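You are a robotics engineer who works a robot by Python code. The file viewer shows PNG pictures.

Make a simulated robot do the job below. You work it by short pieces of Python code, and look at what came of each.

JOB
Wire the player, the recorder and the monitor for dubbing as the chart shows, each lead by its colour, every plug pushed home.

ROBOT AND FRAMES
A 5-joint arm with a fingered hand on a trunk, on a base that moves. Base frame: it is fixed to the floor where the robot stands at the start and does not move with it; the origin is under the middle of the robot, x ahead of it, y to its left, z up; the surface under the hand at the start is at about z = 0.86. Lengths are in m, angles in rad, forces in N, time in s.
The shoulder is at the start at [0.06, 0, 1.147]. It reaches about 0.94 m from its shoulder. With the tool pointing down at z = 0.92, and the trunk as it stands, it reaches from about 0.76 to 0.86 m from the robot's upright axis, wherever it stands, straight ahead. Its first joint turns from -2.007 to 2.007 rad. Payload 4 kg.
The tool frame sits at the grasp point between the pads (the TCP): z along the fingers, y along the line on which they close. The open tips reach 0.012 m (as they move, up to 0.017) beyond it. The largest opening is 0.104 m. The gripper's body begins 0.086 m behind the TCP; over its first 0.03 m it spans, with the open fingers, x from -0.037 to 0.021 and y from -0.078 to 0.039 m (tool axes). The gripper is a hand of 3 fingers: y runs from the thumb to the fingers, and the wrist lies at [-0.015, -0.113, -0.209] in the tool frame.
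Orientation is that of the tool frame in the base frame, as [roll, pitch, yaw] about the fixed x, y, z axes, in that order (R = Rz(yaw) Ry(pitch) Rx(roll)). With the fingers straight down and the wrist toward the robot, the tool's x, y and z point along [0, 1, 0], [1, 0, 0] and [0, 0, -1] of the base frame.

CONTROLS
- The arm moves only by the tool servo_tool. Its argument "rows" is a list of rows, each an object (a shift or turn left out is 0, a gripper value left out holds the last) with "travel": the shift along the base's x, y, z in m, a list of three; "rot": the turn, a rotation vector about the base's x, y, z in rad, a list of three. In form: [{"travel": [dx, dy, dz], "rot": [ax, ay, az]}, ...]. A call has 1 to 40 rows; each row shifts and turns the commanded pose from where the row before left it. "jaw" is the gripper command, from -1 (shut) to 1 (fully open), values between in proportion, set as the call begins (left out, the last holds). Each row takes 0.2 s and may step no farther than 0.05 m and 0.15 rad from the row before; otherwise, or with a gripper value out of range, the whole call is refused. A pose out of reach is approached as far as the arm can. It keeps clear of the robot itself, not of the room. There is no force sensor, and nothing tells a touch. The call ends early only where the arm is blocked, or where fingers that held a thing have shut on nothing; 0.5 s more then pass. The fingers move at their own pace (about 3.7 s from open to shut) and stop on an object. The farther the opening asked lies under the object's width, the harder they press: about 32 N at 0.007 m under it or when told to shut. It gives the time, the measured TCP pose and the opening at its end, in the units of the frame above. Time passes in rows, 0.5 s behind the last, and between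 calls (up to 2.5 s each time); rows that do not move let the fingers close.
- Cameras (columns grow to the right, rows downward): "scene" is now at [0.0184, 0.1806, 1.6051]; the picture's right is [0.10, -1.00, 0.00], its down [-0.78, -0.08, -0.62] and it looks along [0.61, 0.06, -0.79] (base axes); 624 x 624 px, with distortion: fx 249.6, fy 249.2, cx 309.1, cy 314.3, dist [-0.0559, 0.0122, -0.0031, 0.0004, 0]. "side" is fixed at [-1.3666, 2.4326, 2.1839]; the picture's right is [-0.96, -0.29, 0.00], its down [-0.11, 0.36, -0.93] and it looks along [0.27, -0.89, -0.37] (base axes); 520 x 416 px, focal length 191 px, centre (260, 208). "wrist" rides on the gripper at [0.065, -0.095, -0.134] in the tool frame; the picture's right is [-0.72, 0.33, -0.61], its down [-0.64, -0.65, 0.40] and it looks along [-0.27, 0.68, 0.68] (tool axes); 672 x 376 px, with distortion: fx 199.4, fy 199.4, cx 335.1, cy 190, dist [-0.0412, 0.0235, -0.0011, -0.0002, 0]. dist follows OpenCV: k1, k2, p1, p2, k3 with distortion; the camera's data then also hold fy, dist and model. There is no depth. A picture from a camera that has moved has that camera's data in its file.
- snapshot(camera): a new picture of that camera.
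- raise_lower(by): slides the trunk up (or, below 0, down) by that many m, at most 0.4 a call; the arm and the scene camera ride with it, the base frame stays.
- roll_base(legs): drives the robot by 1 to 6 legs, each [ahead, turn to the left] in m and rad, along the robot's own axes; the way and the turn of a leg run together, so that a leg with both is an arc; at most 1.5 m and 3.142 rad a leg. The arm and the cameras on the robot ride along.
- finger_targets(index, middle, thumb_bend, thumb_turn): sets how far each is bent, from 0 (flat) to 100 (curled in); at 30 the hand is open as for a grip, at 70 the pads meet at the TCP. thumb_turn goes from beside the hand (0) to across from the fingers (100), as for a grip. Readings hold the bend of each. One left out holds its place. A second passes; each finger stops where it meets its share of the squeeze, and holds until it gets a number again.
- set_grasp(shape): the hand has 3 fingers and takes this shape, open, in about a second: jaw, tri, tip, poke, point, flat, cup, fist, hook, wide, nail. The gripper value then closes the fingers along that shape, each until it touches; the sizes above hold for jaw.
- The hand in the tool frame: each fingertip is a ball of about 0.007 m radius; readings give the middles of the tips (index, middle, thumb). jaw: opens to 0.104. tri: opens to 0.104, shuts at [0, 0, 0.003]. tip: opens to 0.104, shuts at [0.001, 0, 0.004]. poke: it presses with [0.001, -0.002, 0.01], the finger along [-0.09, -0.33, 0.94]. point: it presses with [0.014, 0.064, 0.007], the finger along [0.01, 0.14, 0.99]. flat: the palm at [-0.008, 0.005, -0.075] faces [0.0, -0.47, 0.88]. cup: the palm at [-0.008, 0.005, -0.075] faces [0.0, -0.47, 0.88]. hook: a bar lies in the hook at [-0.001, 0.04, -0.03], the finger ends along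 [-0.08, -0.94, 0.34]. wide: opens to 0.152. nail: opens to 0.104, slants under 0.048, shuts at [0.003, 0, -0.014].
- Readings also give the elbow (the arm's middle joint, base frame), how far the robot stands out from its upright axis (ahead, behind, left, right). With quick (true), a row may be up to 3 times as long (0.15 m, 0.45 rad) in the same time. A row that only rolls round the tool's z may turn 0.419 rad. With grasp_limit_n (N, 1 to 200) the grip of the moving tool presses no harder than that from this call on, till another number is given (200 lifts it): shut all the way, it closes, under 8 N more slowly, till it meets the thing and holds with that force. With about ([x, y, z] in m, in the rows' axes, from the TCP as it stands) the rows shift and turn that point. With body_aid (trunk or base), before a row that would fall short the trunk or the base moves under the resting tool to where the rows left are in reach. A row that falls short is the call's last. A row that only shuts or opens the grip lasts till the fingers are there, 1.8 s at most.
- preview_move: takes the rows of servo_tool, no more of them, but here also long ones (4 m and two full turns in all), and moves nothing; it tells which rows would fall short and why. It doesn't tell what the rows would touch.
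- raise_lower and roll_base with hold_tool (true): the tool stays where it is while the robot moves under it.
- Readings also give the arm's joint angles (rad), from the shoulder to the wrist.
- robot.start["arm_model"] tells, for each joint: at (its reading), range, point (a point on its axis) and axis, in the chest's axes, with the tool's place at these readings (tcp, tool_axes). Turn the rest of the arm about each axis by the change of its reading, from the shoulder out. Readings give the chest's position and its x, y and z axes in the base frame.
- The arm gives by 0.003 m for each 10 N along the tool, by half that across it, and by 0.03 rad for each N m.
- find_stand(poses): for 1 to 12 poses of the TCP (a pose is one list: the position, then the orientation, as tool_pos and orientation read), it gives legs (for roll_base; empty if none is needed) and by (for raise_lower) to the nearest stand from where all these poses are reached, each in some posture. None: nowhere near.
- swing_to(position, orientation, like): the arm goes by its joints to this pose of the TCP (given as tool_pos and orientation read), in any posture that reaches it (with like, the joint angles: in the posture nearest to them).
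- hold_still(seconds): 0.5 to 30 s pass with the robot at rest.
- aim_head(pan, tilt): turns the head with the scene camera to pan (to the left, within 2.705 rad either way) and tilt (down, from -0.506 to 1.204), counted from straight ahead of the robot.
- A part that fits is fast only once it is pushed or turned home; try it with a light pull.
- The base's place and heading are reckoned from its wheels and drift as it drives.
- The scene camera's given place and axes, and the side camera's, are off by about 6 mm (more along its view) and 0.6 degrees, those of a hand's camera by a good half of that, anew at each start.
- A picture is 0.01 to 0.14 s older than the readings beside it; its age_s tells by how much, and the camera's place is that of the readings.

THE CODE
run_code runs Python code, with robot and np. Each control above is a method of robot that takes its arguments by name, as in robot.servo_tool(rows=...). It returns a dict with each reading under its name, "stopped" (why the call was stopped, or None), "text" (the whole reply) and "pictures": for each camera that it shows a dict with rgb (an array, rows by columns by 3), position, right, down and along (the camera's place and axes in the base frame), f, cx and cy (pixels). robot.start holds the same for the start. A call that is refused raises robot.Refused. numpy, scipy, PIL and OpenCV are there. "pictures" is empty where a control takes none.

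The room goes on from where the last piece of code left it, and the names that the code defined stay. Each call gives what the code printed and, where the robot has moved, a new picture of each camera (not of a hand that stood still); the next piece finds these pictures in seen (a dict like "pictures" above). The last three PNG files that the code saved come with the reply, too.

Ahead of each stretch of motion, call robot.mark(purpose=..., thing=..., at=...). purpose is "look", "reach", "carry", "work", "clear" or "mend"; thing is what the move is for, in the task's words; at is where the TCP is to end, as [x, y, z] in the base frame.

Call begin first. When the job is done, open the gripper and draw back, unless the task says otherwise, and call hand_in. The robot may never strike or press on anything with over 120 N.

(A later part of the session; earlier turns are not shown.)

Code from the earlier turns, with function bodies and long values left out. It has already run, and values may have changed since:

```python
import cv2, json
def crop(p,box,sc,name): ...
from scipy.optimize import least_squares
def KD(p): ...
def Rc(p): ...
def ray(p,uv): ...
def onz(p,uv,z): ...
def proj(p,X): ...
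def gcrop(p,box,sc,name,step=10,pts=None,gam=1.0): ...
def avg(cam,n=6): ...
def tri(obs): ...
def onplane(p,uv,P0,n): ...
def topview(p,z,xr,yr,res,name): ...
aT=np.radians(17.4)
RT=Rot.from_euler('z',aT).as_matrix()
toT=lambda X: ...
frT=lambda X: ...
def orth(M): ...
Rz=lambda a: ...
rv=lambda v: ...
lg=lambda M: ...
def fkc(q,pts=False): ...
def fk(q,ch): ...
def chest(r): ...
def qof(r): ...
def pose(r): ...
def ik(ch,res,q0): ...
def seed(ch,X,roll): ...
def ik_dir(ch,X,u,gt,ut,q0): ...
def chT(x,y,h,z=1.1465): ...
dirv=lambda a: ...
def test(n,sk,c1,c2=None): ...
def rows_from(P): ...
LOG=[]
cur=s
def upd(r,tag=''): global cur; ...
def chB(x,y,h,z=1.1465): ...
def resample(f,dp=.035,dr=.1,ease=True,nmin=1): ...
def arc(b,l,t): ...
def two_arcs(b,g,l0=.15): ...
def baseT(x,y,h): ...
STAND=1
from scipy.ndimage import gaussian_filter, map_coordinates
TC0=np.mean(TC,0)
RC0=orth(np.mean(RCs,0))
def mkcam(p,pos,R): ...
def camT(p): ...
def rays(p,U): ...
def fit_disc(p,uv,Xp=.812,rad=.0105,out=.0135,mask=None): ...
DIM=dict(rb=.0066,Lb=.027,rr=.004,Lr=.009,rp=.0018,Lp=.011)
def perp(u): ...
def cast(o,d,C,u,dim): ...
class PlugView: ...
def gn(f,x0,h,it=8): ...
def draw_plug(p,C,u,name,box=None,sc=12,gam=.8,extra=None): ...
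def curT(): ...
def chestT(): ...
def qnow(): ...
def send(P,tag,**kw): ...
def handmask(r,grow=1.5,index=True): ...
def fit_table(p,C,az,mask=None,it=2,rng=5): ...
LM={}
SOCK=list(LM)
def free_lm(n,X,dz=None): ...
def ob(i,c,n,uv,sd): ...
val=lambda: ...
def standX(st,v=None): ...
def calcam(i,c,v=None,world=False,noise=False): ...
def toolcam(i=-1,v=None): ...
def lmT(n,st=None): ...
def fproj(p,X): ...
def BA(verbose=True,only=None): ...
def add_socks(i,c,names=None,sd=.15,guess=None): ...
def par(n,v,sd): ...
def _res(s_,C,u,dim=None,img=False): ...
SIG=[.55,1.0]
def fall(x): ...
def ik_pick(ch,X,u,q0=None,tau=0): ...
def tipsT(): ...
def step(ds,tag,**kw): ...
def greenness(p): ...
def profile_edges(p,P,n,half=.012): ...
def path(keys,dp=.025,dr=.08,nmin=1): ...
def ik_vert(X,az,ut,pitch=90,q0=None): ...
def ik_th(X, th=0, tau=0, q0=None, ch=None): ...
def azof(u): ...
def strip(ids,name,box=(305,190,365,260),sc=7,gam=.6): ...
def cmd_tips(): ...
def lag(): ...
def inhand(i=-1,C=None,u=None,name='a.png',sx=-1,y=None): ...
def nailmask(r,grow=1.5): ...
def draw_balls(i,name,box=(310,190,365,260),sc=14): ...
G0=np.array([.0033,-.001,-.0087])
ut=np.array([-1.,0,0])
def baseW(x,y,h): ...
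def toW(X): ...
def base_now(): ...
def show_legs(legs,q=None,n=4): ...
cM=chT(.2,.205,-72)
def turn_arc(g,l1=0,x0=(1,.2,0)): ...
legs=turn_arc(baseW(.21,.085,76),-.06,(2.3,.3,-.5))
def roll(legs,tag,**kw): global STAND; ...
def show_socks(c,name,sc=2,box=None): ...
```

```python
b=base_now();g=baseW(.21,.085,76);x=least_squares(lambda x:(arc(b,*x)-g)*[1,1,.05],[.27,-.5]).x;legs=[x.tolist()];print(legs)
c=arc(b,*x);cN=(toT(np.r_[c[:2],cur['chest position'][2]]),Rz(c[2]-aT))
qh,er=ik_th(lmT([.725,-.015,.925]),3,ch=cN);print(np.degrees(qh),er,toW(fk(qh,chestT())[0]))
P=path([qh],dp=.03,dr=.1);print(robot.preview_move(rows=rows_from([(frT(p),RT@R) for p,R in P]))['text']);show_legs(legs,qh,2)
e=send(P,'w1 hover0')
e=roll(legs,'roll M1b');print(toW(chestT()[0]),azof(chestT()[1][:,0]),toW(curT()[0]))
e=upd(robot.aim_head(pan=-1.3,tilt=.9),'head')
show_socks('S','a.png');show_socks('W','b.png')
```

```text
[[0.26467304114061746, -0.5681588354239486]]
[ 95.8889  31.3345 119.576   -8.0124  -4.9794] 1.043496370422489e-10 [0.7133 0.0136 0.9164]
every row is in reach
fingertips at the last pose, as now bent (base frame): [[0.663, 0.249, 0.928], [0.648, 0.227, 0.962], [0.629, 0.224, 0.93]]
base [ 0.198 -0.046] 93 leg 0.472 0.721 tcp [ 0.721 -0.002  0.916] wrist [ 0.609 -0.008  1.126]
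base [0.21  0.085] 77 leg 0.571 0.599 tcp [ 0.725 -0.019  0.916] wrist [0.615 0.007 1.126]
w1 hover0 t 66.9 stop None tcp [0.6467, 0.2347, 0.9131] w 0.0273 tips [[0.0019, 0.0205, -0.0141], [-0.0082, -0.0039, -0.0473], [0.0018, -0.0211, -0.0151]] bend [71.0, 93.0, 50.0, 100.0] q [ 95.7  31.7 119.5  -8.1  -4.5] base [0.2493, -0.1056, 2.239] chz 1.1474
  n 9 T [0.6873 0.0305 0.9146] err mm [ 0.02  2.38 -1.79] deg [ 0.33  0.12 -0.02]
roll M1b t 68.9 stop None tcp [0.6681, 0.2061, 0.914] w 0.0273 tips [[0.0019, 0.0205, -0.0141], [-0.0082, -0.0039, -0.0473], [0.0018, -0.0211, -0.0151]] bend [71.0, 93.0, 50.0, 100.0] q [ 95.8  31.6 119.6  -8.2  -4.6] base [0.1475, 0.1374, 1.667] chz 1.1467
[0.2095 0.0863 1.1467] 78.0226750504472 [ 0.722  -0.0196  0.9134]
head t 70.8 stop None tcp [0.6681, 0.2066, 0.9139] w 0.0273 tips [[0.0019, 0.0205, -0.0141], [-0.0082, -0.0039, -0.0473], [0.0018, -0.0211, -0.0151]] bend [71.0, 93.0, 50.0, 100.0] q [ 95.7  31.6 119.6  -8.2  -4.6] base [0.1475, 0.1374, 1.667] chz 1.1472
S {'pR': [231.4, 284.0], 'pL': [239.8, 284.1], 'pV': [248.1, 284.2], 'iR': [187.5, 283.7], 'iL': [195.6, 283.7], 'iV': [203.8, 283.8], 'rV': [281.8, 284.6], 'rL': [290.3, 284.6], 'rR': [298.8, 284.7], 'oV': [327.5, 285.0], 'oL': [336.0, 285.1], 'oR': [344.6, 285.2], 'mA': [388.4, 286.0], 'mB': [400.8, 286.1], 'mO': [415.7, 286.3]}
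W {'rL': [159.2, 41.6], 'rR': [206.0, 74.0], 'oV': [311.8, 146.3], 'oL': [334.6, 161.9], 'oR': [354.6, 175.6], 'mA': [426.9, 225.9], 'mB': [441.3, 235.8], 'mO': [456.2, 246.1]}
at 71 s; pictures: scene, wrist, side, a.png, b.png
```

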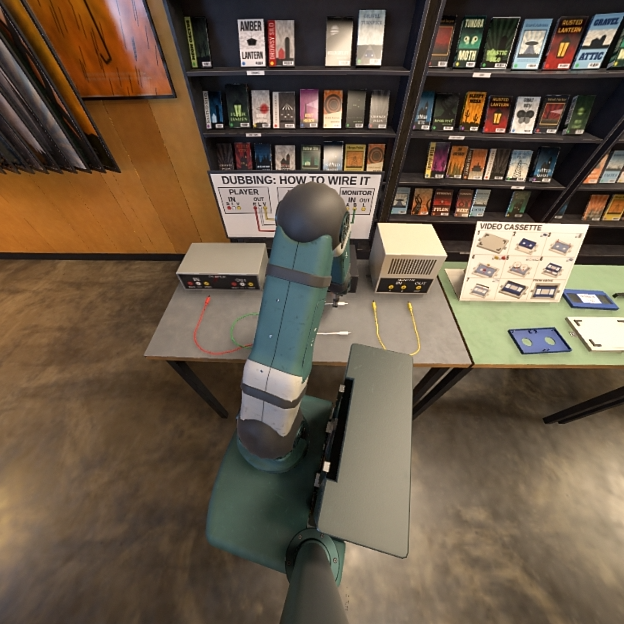

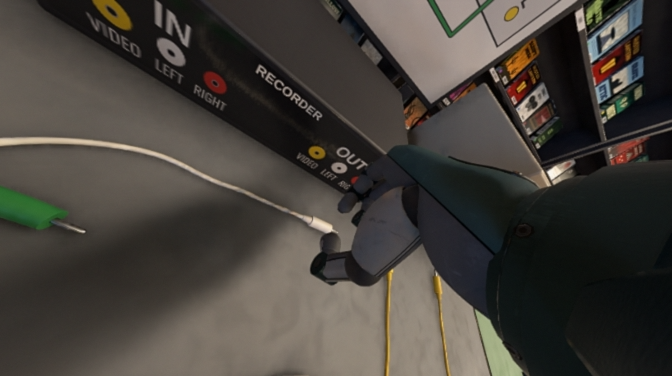

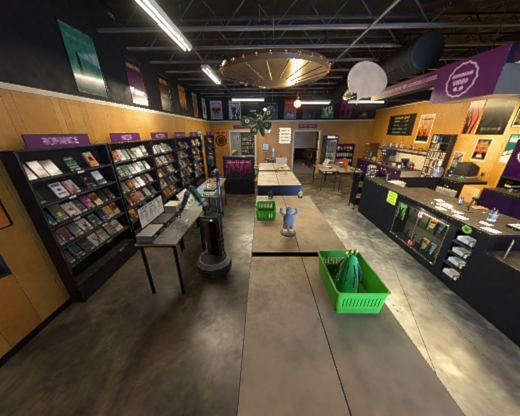

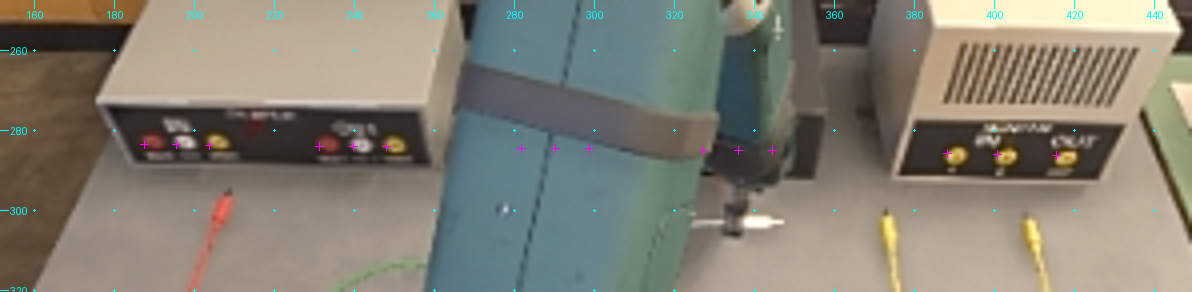

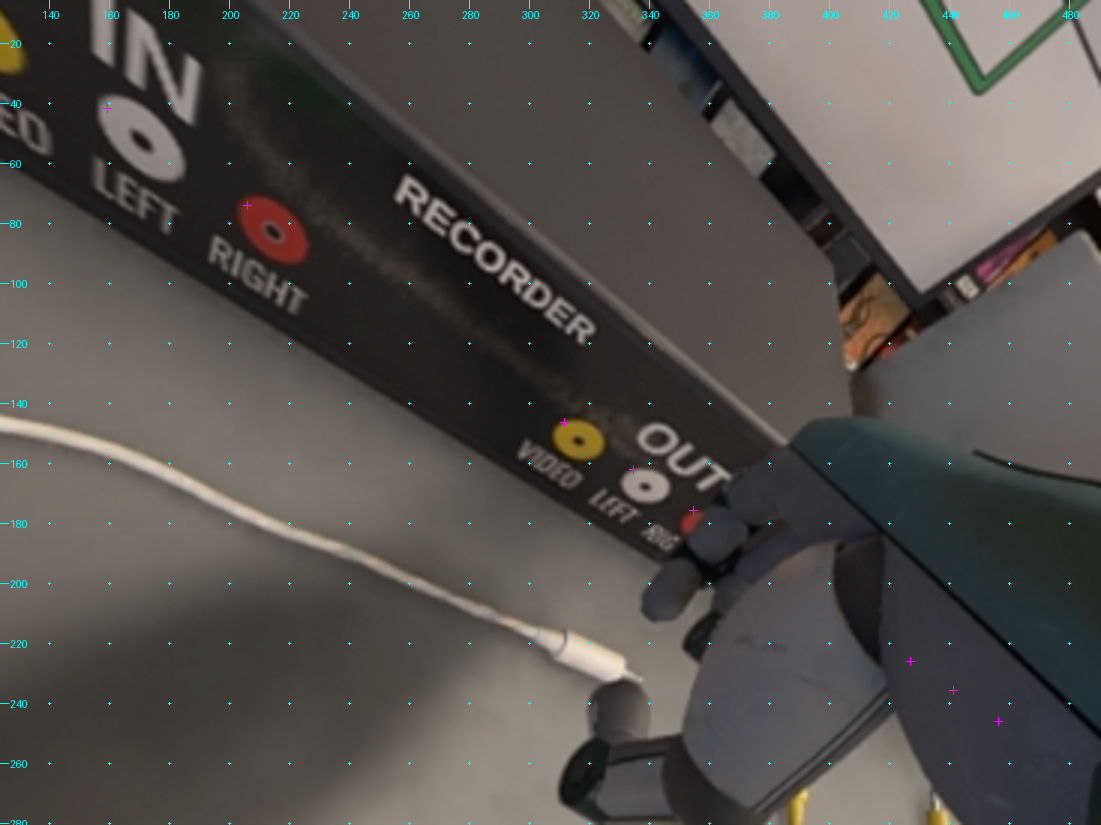

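```python
def fullmask(r,grow=2.5):
    m=nailmask(r,grow).astype(np.uint8);ft=np.array(r['fingertips']);tc=toolcam(0)
    pts=[ft[0],ft[0]+[.002,.012,-.009],ft[0]+[.004,.02,-.026],np.array([.009,.029,-.062])]
    for a,b in zip(pts[:-1],pts[1:]):cv2.line(m,tuple(proj(tc,a).round().astype(int).tolist()),tuple(proj(tc,b).round().astype(int).tolist()),1,int(2*(8.5+grow)))
    cv2.fillPoly(m,[np.array([(349,222),(357,208),(360,190),(385,170),(385,230)])],1);return m>0
handmask=lambda r,grow=2.5:fullmask(r,grow)
add_socks(-1,'W',['rV','rL','rR','oV','oL'],.15,dict(rV=(116,13),rL=(171,52.5),rR=(214.5,82.5),oV=(316.3,152.3),oL=(338.5,167.5)))
sc=calcam(-1,'S');add_socks(-1,'S',['iR','iL','iV','pR','pL','pV','mA','mB','mO'],.2,{n:proj(sc,lmT(n))+[2,0] for n in SOCK})
for k in range(3):par(f'n{len(LOG)-1}Sw{k}',0,.002)
BA(1);zt=val()['zt']
w=calcam(-1,'W');A=onz(w,(310.5,220.5),zt+.006);B=onz(w,(337,232),zt+.006);print(A,B,np.linalg.norm(A-B),azof(B-A))
C,az=fit_table(w,A,azof(B-A),fullmask(cur),rng=2);draw_plug(w,C,dirv(az),'a.png')
gcrop(w,(0,170,110,260),9,'b.png',10,gam=.8)
```

```text
note 24 W rV [116  13] [111.7  10.9] [9.64 0.7  5.15]
  note 24 S iL [197.6 283.7] [197.9 283. ] [8.9  0.3  8.27]
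  note 24 S mA [390.4 286. ] [390.6 286.5] [ 9.65  0.44 11.42]
  note 24 S mB [402.8 286.1] [403.2 286.7] [ 9.39  0.31 11.48]
  note 24 S mO [417.7 286.3] [418.1 287.1] [10.2   0.3  10.21]
24 W {'rV': [-0.0, -0.0], 'rL': [-0.0, 0.0], 'rR': [0.1, 0.0], 'oV': [0.0, 0.0], 'oL': [0.1, -0.0]}
24 S {'iR': [-0.0, -0.0], 'iL': [-0.1, 0.0], 'iV': [0.0, 0.1], 'pR': [-0.0, -0.0], 'pL': [-0.0, -0.1], 'pV': [-0.0, -0.0], 'mA': [0.1, 0.0], 'mB': [0.0, 0.1], 'mO': [0.0, 0.0]}
tips [[1.0, 0.1], [-0.6, -0.2], [0.9, -2.4], [0.1, -0.4], [1.2, -0.8], [0.6, 0.6], [-0.1, 0.5], [0.7, 0.8], [1.3, 0.5]]
cost 149.8 274 | dW0 1.0±0.3, wW0 6.0±1.2, dW1 1.3±0.3, wW1 -4.1±1.0, dW2 -7.0±0.4, wW2 8.6±1.0, zt 859.5±0.8, zs 900.2±0.4, dXr -0.2±0.4, dXm -0.8±0.8, sp 33.9±0.1, YrL 162.8±0.4, YoL -18.3±0.7, dXf 1.1±0.7, st3x 32.1±0.7, st3y -8.2±0.6, st3a -18.0±2.0
[ 0.7221 -0.0075  0.8655] [ 0.7244 -0.0474  0.8655] 0.039968835889630946 -86.80930591974669
plug [ 0.7221 -0.0066  0.8655] -86.9 [0.0383 0.0326 0.0621] 4.34
at 71 s; pictures: a.png, b.png
```

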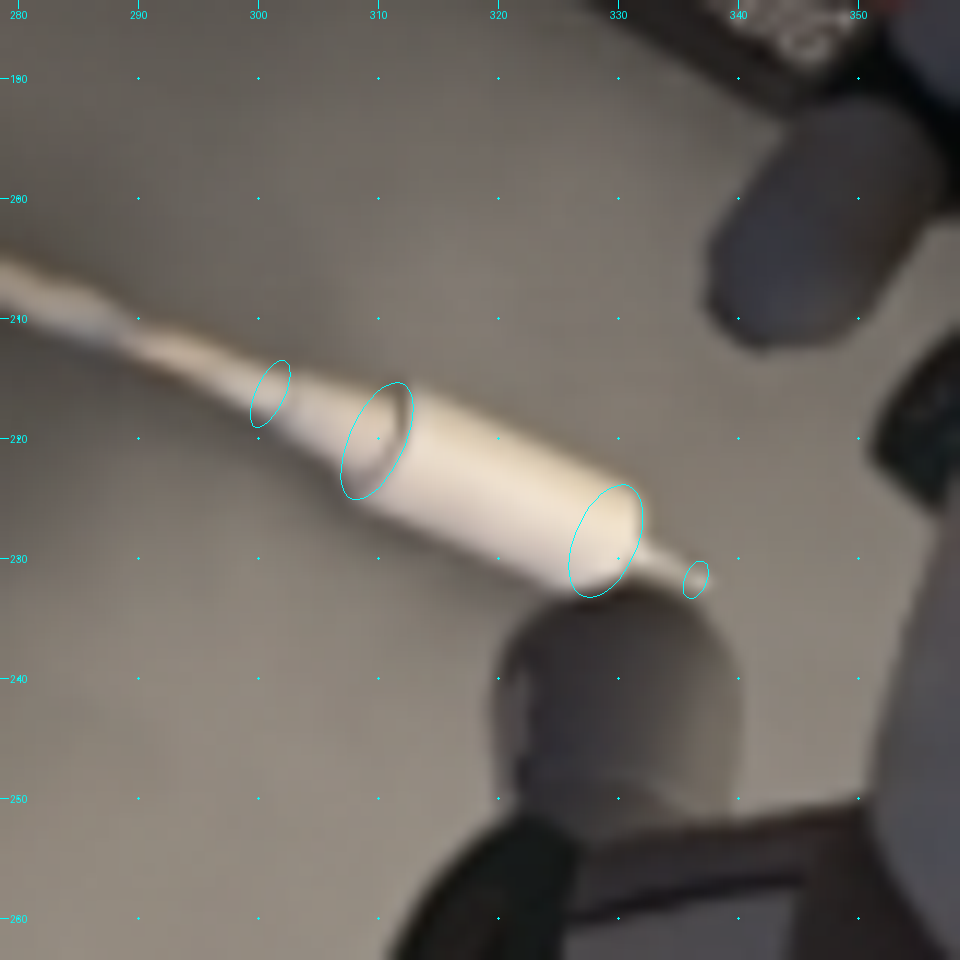

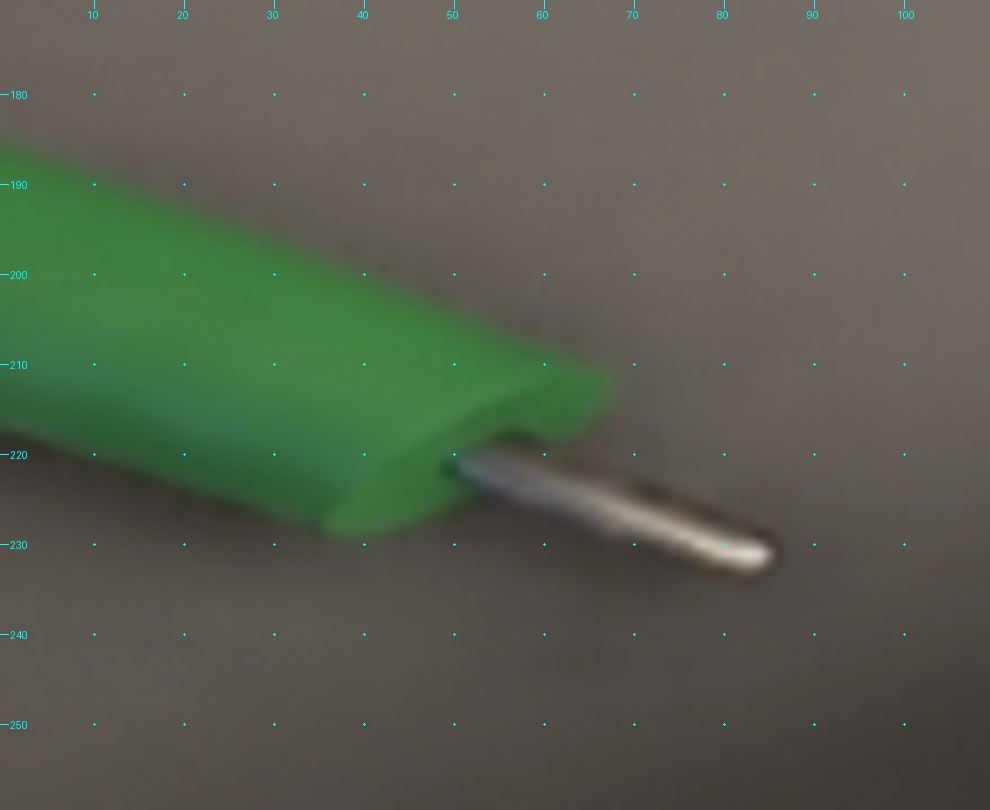

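```python
ZG=.8640
def descend(C,az,th=3,s_=.013,tag='',q0=None,via=.018,**kw):
    X=C+dirv(az)*s_;X[2]=ZG
    qa,er=ik_th(X+[0,0,via],th,-.01,q0=q0 if q0 is not None else qnow());qb,er2=ik_th(X,th,-.01,q0=qa);assert er+er2<1e-4
    print(np.degrees(qb),'nail line',azof(-fk(qb,chestT())[1][:,0]),'plug',az)
    P=path([qa,qb],dp=.011,dr=.06);t=robot.preview_move(rows=rows_from([(frT(p),RT@R) for p,R in P]))['text'];assert t.startswith('every'),t
    e=send(P,tag,**kw);print(tipsT()[[0,2]],'lag',lag());return e
e=descend(C,az,4,tag='w1 down')
w=calcam(-1,'W');draw_plug(w,C,dirv(az),'a.png',extra=proj(w,tipsT()))
C,az=fit_table(w,C,az,nailmask(cur),rng=2);p,R=curT();print((C+dirv(az)*.013-(p+R@G0))@R*1e3)
```

```text
[ 96.9218  42.7163 112.743  -13.2181  -6.5433] nail line -103.72266723650367 plug -86.94213063874733
w1 down t 72.8 stop None tcp [0.698, 0.1947, 0.8559] w 0.0273 tips [[0.0019, 0.0205, -0.0141], [-0.0082, -0.0039, -0.0473], [0.0018, -0.0211, -0.0151]] bend [71.0, 93.0, 50.0, 100.0] q [ 96.8  42.8 112.3 -12.9  -6.2] base [0.1475, 0.1374, 1.667] chz 1.1472
  n 8 T [ 0.7237 -0.0242  0.8568] err mm [ 0.76 -0.54  1.24] deg [ 0.14 -0.25 -0.04]
[[ 0.7441 -0.0263  0.871 ]
 [ 0.7037 -0.0164  0.8715]] lag [-0.67 -1.25  0.44]
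plug [ 0.723  -0.0075  0.8655] -88.4 [0.0398 0.0523 0.1012] 5.5
[-0.3546 -0.1371 -0.24  ]
at 73 s; pictures: scene, wrist, side, a.png
```

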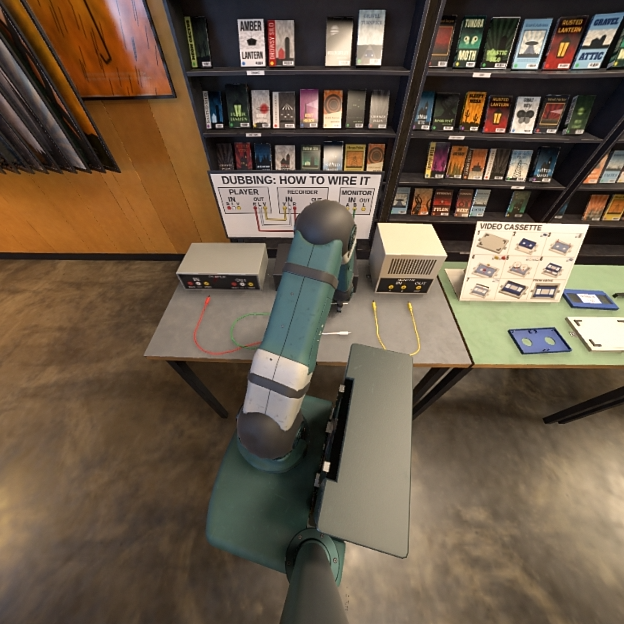

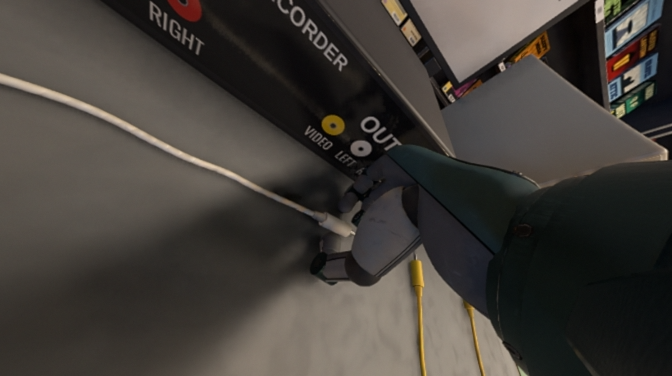

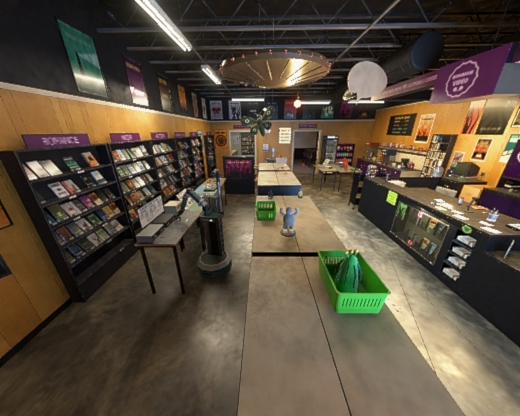

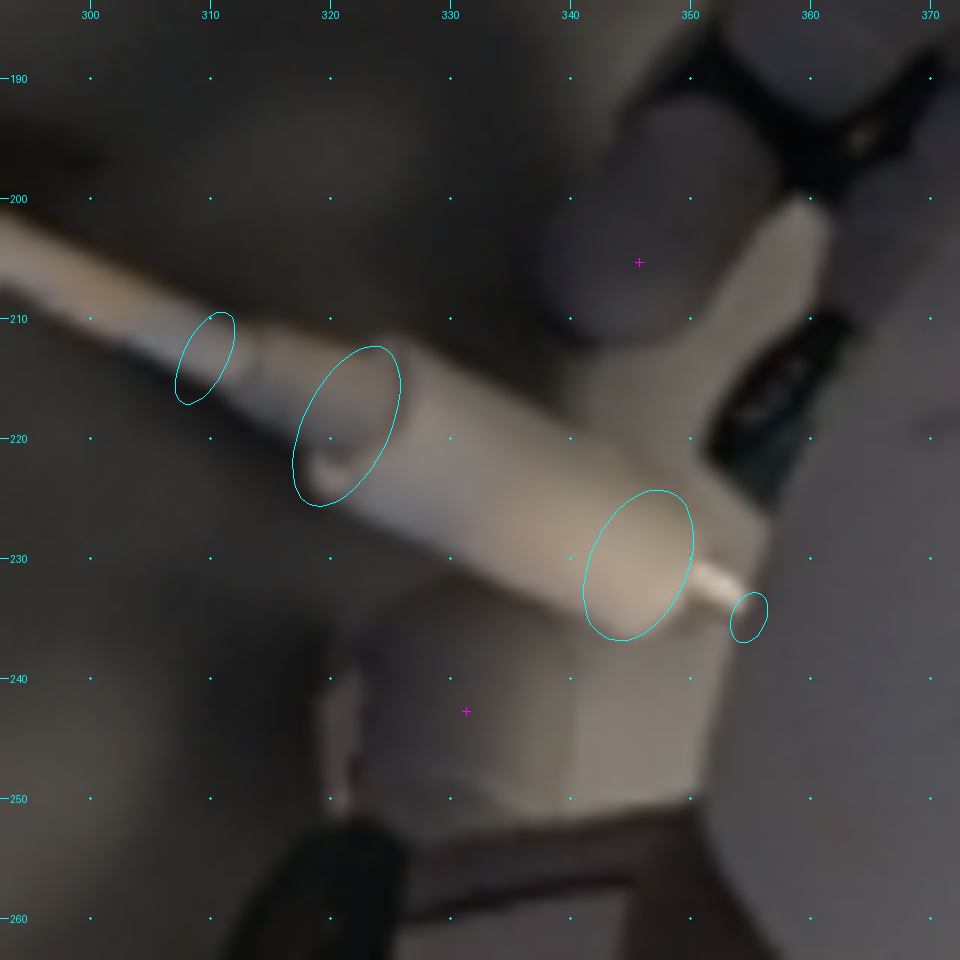

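```python
add_socks(-1,'W',['oV','oL'])
step([[0,0,-1.4],[0,0,0],[0,0,0],[0,0,0],[0,0,0]],'w1 shut',jaw=-1,grasp_limit_n=5);print(lag())
strip([17,-1],'a.png',sc=10)
```

```text
w1 shut t 74.3 stop None tcp [0.6991, 0.1935, 0.854] w 0.0073 tips [[0.0038, 0.0084, -0.0125], [-0.0089, -0.0031, -0.0501], [0.0027, -0.0137, -0.0151]] bend [75.0, 95.0, 50.0, 100.0] q [ 96.8  43.  112.2 -13.   -6.2] base [0.1475, 0.1374, 1.667] chz 1.1472
  T [ 0.724  -0.0233  0.8551] moved mm [ 0.34  0.86 -1.67] deg [ 0.11 -0.02 -0.08]
[-0.18 -0.57 -0.14]
at 74 s; pictures: scene, wrist, side, a.png
```

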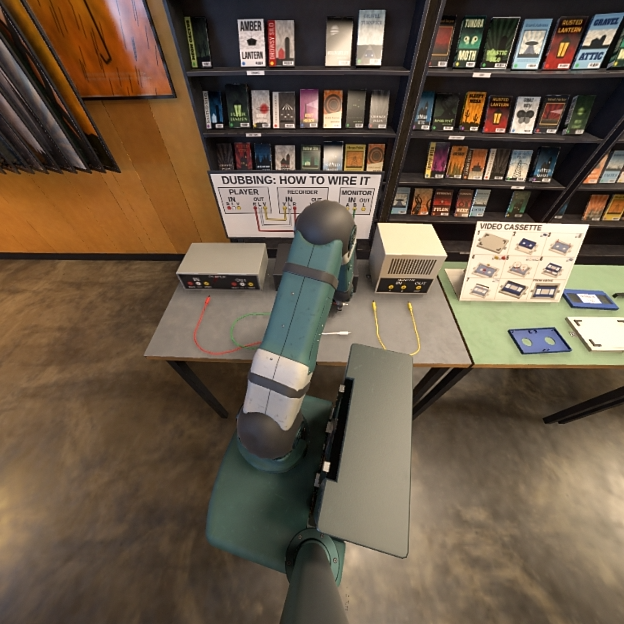

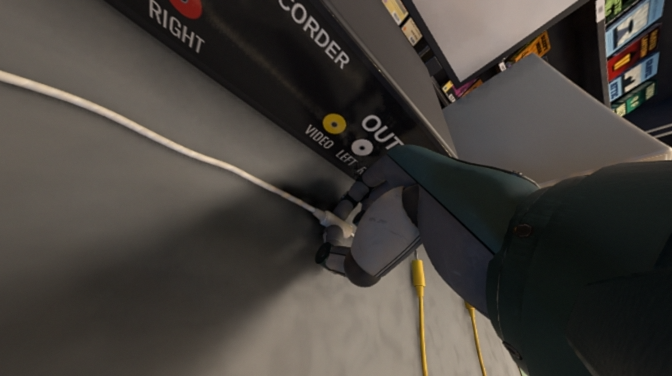

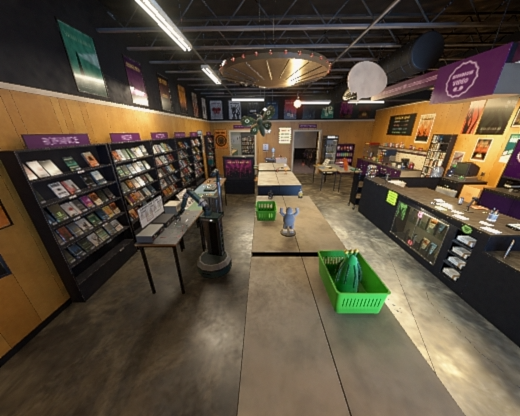

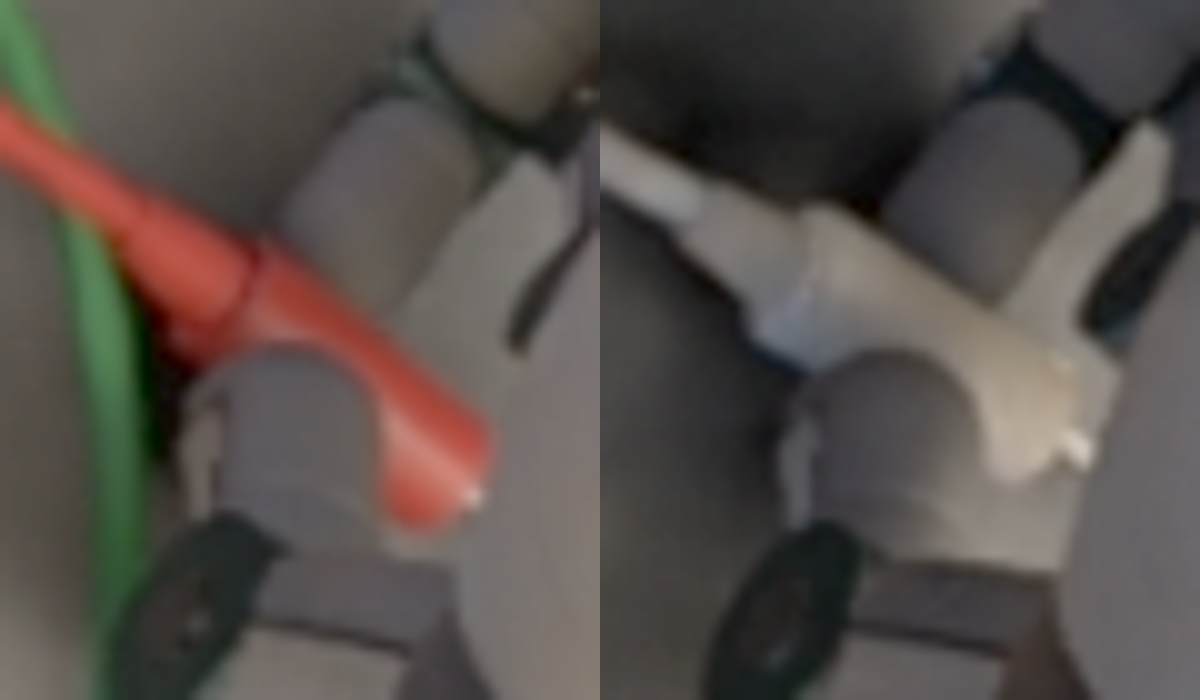

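```python
AXT=np.array([0,.6019,.7986])
HS=[((.004,.009,-.013),.007),((.005,.021,-.022),.009),((.007,.032,-.038),.01),((.009,.029,-.064),.012),((-.01,.002,-.036),.009),((-.012,.022,-.028),.01),((-.014,.028,-.062),.013),((.003,-.013,-.015),.008),((.003,-.035,-.025),.011),((0,-.039,-.05),.012),((.068,-.1,-.142),.025)]
HS+=[((x,y,z),.018) for x in(-.01,.006) for y,z in((.015,-.08),(-.02,-.08))]+[((x,y,-.105),.018) for x in(-.019,.003) for y in(-.045,-.02,.005)]
HS+=[(tuple(np.array([-.015,-.1135,-.2092])+AXT*t),r) for t,r in((0,.055),(.04,.046),(.07,.042))]
HP=np.array([h[0] for h in HS]);HR=np.array([h[1] for h in HS])
BOX=dict(player=([.814,.297,.85],[1.03,.625,.956]),rec=([.814,-.098,.85],[1.03,.236,.956]),mon=([.814,-.398,.85],[1.03,-.174,1.058]),table=([.49,-2,.8],[1.2,.654,.8595]))
PLUGGED=[]
def clear(P,plug=None,verbose=True):
    out={}
    for k,(p,R) in enumerate(P):
        pts,rr=HP,HR
        if plug is not None:pts=np.vstack([HP,G0+[plug*.027,0,0]]);rr=np.r_[HR,.002]
        X=toW(p+pts@R.T);D={n:np.linalg.norm(X-np.clip(X,*b),axis=1)-rr for n,b in BOX.items()}
        for n in PLUGGED:
            c=LM[n](val());D[n]=np.minimum(np.linalg.norm(X-np.clip(X,c-[.025,0,0],c),axis=1)-.006,np.linalg.norm(X-np.clip(X,c-[.038,0,0],c),axis=1)-.0035)-rr
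        for n,d in D.items():
            if n not in out or d.min()<out[n][0]:out[n]=(d.min(),k,int(d.argmin()))
    if verbose:print('clear',{n:(round(float(o[0])*1e3),o[1],o[2]) for n,o in out.items() if o[0]<.06})
    return min(o[0] for n,o in out.items() if n!='table')
def reach_ok(P):
    t=robot.preview_move(rows=rows_from([(frT(p),RT@R) for p,R in P]))['text']
    if not t.startswith('every'):print(t)
    return t.startswith('every')
nT=lambda:standX(STAND)[0].T@np.array([1.,0,0])
def wp(Xw,az,pitch,q0,sx=-1):
    q,er=ik_vert(lmT(Xw),az+azof(nT()),np.array([sx,0,0.]),pitch,q0);assert er<1e-4,(Xw,er);return q
def ik_sock(n,gap,tip,u,q0,off=(0,0,0)):
    q,er=ik_dir(chestT(),lmT(n)-nT()*gap+np.array(off),nT(),tip,u,q0);assert er<1e-4,er;return q
p,R=curT();X=p+R@G0;print(toW(X))
qa,_=ik_th(X+[0,0,.018],4,q0=qnow())
qb=wp([.745,-.01,.912],-68,68,qa);qc=wp([.764,.08,.925],-15,86,qb);qd=wp([.766,.24,.917],5,90,qc)
qe=ik_sock('pL',.022,G0+[-.027,0,0],ut,qd);print(np.degrees(qe))
P=path([qa,qb,qc,qd,qe],dp=.02,dr=.08);print(len(P))
robot.mark(purpose='carry',thing='white lead plug to player OUT L',at=frT(P[-1][0]).tolist())
if clear(P,-1)>.008 and reach_ok(P):
    e=send(P,'w1 carry',jaw=-1,grasp_limit_n=7);print(lag())
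    show_socks('W','a.png');strip([-2,-1],'b.png',sc=10);gcrop(calcam(-1,'S'),(170,230,370,370),6,'c.png')
```

```text
[ 0.7521 -0.027   0.8636]
[ 52.8468  55.8348  70.3027  53.8613 -65.861 ]
43
clear {'player': (14, 42, 17), 'rec': (5, 21, 6), 'table': (1, 0, 0)}
at 74 s; pictures: none, as the robot has not moved
```

```python
qb=wp([.738,-.01,.914],-65,68,qa);qc=wp([.752,.08,.93],-12,86,qb);qd=wp([.764,.24,.917],5,90,qc)
P=path([qa,qb,qc,qd,qe],dp=.023,dr=.09);print(len(P))
if clear(P,-1)>.008 and reach_ok(P):
    e=send(P,'w1 carry',jaw=-1,grasp_limit_n=7);print(lag())
    show_socks('W','a.png');strip([-2,-1],'b.png',sc=10);gcrop(calcam(-1,'S'),(170,230,370,370),6,'c.png')
```

```text
38
clear {'player': (14, 37, 17), 'rec': (17, 15, 6), 'table': (1, 0, 0)}
w1 carry t 82.2 stop None tcp [0.5878, 0.5717, 0.8922] w 0.0058 tips [[0.0034, 0.0092, -0.0136], [-0.009, -0.0021, -0.0585], [0.0037, -0.0124, -0.0149]] bend [75.0, 100.0, 50.0, 100.0] q [ 52.8  56.   70.1  54.2 -66.3] base [0.1475, 0.1374, 1.667] chz 1.1472
  n 37 T [0.7324 0.3688 0.8935] err mm [-0.74 -0.71  0.86] deg [0.02 0.33 0.46]
[ 0.06 -0.58  0.55]
W {'pR': [393.5, 226.3], 'pL': [372.2, 254.8], 'pV': [349.8, 284.6], 'iR': [489.4, 95.6], 'iL': [473.3, 117.5], 'iV': [456.6, 140.3]}
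at 82 s; pictures: scene, wrist, side, a.png, b.png, c.png
```

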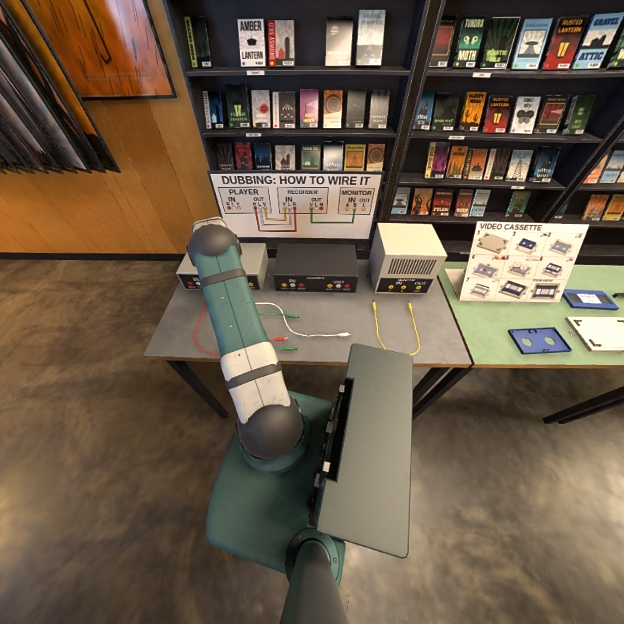

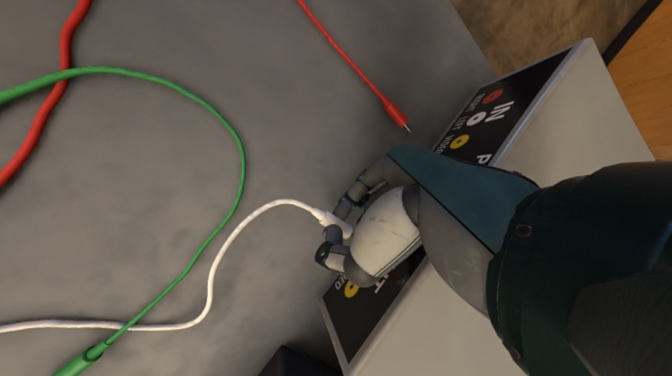

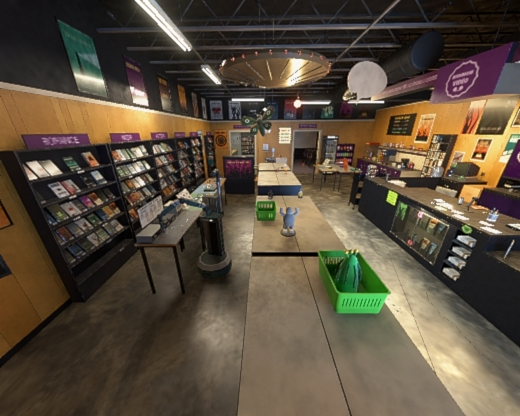

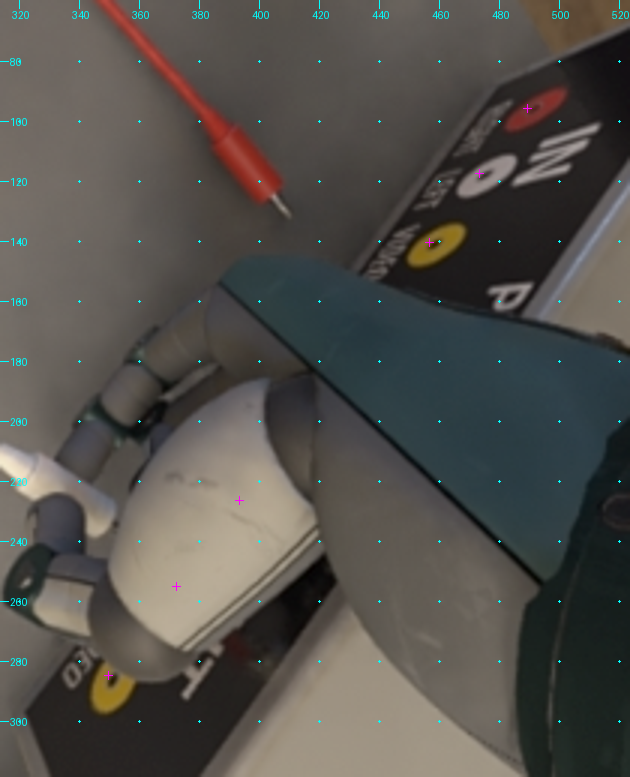

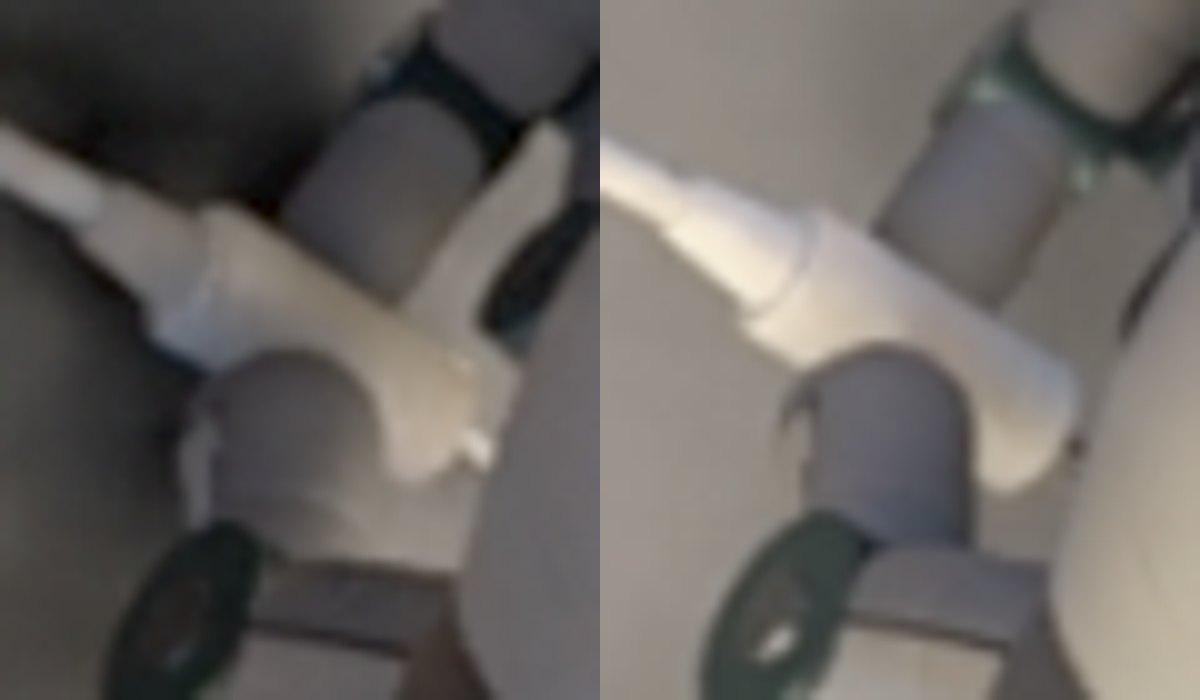

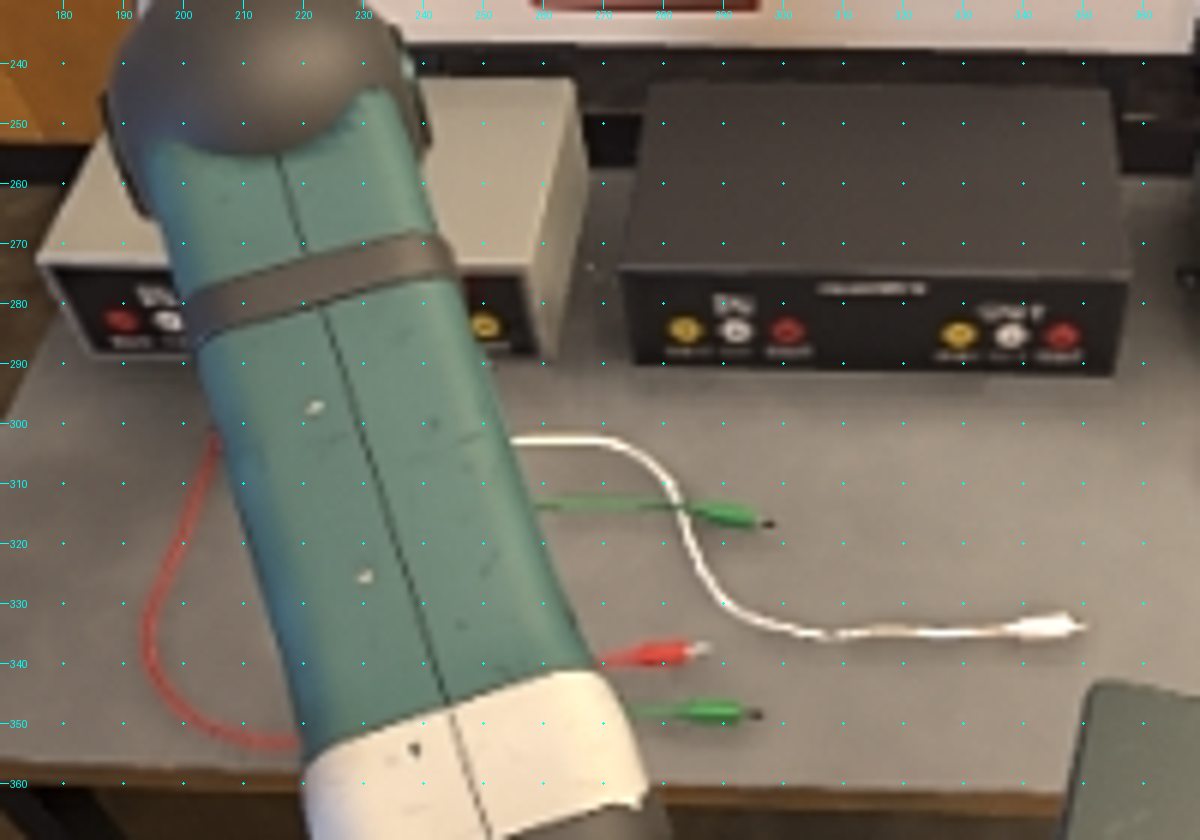

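```python
add_socks(-1,'W',['iR','iL','iV','pV'],.2);add_socks(-1,'S',['iR','pV','rV','rL','rR','oV','oL','oR','mA','mB','mO'],.2)
for k in range(3):par(f'n{len(LOG)-1}Sw{k}',0,.002)
BA(1)
def cast(o,d,C,u,dim):
    a,b=perp(u);B=np.array([u,a,b]);O=B@(o-C);D=d@B.T
    best=np.full(len(d),np.inf);part=np.zeros(len(d),int);ang=np.zeros(len(d))
    A=D[:,1]**2+D[:,2]**2;Bq=D[:,1]*O[1]+D[:,2]*O[2];L=dim['Lr']
    for k,r,s0,s1,cap in [(1,dim['rb'],0,dim['Lb'],5)]+[(2,dim['rr']+.0006-.0004*j,-L*(j+1)/4,-L*j/4,2) for j in range(4)]+[(3,dim['rp'],dim['Lb'],dim['Lb']+dim['Lp'],3),(4,.0021,-L-.02,-L,4)]:
        disc=Bq**2-A*(O[1]**2+O[2]**2-r*r);ok=disc>0;t=(-Bq-np.sqrt(np.maximum(disc,0)))/A;sx=O[0]+t*D[:,0]
        h=ok&(sx>s0)&(sx<s1)&(t<best);best[h]=t[h];part[h]=k;ang[h]=np.arctan2(O[2]+t[h]*D[h,2],O[1]+t[h]*D[h,1])
        for sc in(s0,s1):
            t=(sc-O[0])/D[:,0];h=((O[1]+t*D[:,1])**2+(O[2]+t*D[:,2])**2<r*r)&(t<best)&(t>0);best[h]=t[h];part[h]=cap;ang[h]=np.arctan2(O[2]+t[h]*D[h,2],O[1]+t[h]*D[h,1])
    return part,ang
DIM.update(rr=.0037,Lr=.010,rb=.006)
def inhand(i=-1,x0=(12,2.8,0,0),name='a.png',sx=-1,y=-.001,box=(300,185,380,265),extra_mask=None):
    e=LOG[i];tc=toolcam(i);ft=np.array(e['r']['fingertips']);m=nailmask(e['r'])
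    if extra_mask is not None:m=m|extra_mask
    g=np.array([.0035,y,-.0117])
    def mk(x):
        u=np.array([sx*np.cos(np.radians(x[2])),np.tan(np.radians(x[3])),np.sin(np.radians(x[2]))]);u/=np.linalg.norm(u)
        return g+[0,0,x[1]*1e-3]-u*x[0]*1e-3,u
    x=np.array(x0,float);yaw0=np.degrees(-sx*(ft[0][0]-ft[2][0])/(ft[0][1]-ft[2][1]))
    def view(x,pad):
        V=PlugView(tc,*mk(x),m,pad=pad);a=ft[0]+[.0005,0,0];b=a+[.002,.012,-.009];cov=np.zeros(len(V.d),bool)
        for t in np.linspace(0,1,6):cov|=np.linalg.norm(np.cross(V.d,a+(b-a)*t-V.o),axis=1)<.0066
        V.bg2=cov;return V
    V=view(x,5);x=min([x+[a,b,0,0] for a in np.arange(-5,5.1,1) for b in(-1,0,1)],key=lambda x:np.sum(V.res(*mk(x))**2))
    for k in range(2):
        V=view(x,3);x,sd,rms=gn(lambda x:np.r_[V.res(*mk(x)),(x[3]-yaw0)*8,(x[2]-x0[2])*5],x,[.2,.2,.7,.7])
    C,u=mk(x);print('inhand',x.round(2),'yaw0',round(yaw0,1),'rms',round(rms,1),'C',C,'u',u,'tip',C+u*.04)
    draw_plug(tc,C,u,name,box=box,gam=.8,extra=proj(tc,ft[[0,2]]));return C,u
def _res(s_,C,u,dim=None,img=False):
    pa,an=cast(s_.o,s_.d,C,u,dim or DIM);cy=(pa==1)|(pa==2)|(pa==4)
    F=np.stack([cy]+[cy*f(k*an) for k in(1,2) for f in(np.cos,np.sin)]+[pa==2,pa==4,pa==5,pa==3,(pa==0)&getattr(s_,'bg2',False),pa==0],-1).astype(np.float32)
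    F=F.reshape(s_.sh[0]//5,5,s_.sh[1]//5,5,-1).mean((1,3));out=[]
    sh=np.stack([gaussian_filter(1-F[...,-1],4,order=o)*(8 if sum(o) else 1) for o in((0,0),(0,1),(1,0))],-1)[s_.m]
    for chs,sg,wt_ in(([0],SIG[0],1),([1,2],SIG[1],1.)):
        G=gaussian_filter(F,(sg,sg,0))[s_.m];A=np.c_[G,G[:,-1:]*s_.uv,G[:,:1]*s_.uv,G[:,-1:]*sh]
        c=np.linalg.solve(A.T@A+np.diag([1e-3,.02,.02,.3,.3,.3,.3,1e-3,1e-3,1e-2,1e-3,.01,.01,.1,.1]+[.05 if chs==[0] else 30]*3),A.T@s_.I[s_.m][:,chs]);out.append(wt_*(A@c-s_.I[s_.m][:,chs]).ravel())
    return np.concatenate(out)
PlugView.res=_res
Ch,uh=inhand()
C2,u2=inhand(-2,(12,2,4,0),'b.png');W=LOG[-2]['W'];R=Rc(W)@RC0.T;p=W['position']-R@TC0;print('on table',p+R@C2,R@u2)
C3,u3=inhand(17,(8.5,3,4,3),'c.png');W=LOG[17]['W'];R=Rc(W)@RC0.T;p=W['position']-R@TC0;print('on table',p+R@C3,R@u3)
def toolW(i=-1):
    c=calcam(i,'W',None,True,True);t=toolcam(i);R=Rc(c)@Rc(t).T;return c['position']-R@t['position'],R
def report(n,C,u,i=-1):
    p,R=toolW(i);d=p+R@(C+u*.04)-LM[n](val());U=R@u;print('tip - socket mm',(d*1e3).round(2),'yaw',round(azof(U),1),'pitch',round(np.degrees(np.arcsin(U[2])),1),'| by readings',((toW(curT()[0]+curT()[1]@(C+u*.04))-LM[n](val()))*1e3).round(2));return d
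report('pL',Ch,uh)
```

```text
note 27 W iR [489.4  95.6] [491.9  96.1] [9.62 0.74 2.38]
  note 27 W iL [473.3 117.5] [475.5 118.2] [9.72 0.61 6.84]
  note 27 W iV [456.6 140.3] [458.7 141.2] [9.73 0.64 4.58]
  note 27 W pV [349.8 284.6] [351.5 286.4] [9.57 0.62 4.71]
  note 27 S pV [250.3 284. ] [250.3 283.9] [ 7.62  0.3  22.92]
  note 27 S oL [338.1 285.7] [338.  285.4] [ 8.45  0.77 10.31]
  note 27 S mA [390.7 286.9] [390.6 286.5] [ 9.5   0.41 11.51]
  note 27 S mB [403.3 287.2] [403.2 286.7] [ 9.3   0.31 11.26]
  note 27 S mO [418.2 287.5] [418.1 287.1] [10.04  0.3  10.52]
27 W {'iR': [-0.2, 0.1], 'iL': [-0.0, -0.0], 'iV': [-0.0, 0.0], 'pV': [0.1, -0.2]}
27 S {'iR': [-0.0, 0.0], 'pV': [-0.1, -0.1], 'rV': [0.1, -0.0], 'rL': [0.0, -0.0], 'rR': [0.1, 0.0], 'oV': [0.0, -0.0], 'oL': [-0.0, 0.0], 'oR': [0.0, 0.1], 'mA': [0.0, 0.0], 'mB': [-0.0, 0.0], 'mO': [-0.0, -0.0]}
tips [[1.0, 0.3], [-0.6, 0.0], [0.8, -1.8], [0.1, -0.1], [1.2, -0.3], [0.7, 0.9], [-0.1, 0.9], [0.7, 1.1], [1.3, 0.9]]
cost 173.7 308 | dW0 0.9±0.3, wW0 6.1±1.0, dW1 1.1±0.3, wW1 -3.8±0.9, dW2 -6.6±0.3, wW2 8.8±0.8, zt 859.4±0.8, zs 899.9±0.3, dXr -0.3±0.3, dXm -0.6±0.7, sp 34.0±0.1, YrL 162.6±0.3, YoL -19.0±0.4, dXf 1.1±0.7, st3x 30.7±0.4, st3y -8.4±0.3, st3a -17.4±1.2
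inhand [12.01  1.69 -8.79  0.63] yaw0 -0.8 rms 4.6 C [ 0.0154 -0.0011 -0.0082] u [-0.9882  0.011  -0.1527] tip [-0.0242 -0.0007 -0.0143]
inhand [9.47 1.21 3.47 7.39] yaw0 2.9 rms 6.0 C [ 0.0129 -0.0022 -0.0111] u [-0.9899  0.1287  0.0601] tip [-0.0267  0.0029 -0.0087]
on table [0.6947 0.2076 0.8653] [ 0.1906 -0.9817  0.0054]
inhand [8.96 2.18 3.69 2.49] yaw0 2.6 rms 4.5 C [ 0.0124 -0.0014 -0.0101] u [-0.997   0.0434  0.0643] tip [-0.0274  0.0003 -0.0075]
on table [0.5775 0.5123 0.8649] [ 0.9644 -0.2645  0.0029]
tip - socket mm [-24.08   2.85   4.4 ] yaw 6.3 pitch 6.3 | by readings [-23.82   2.89   5.23]
at 82 s; pictures: a.png, b.png, c.png
```

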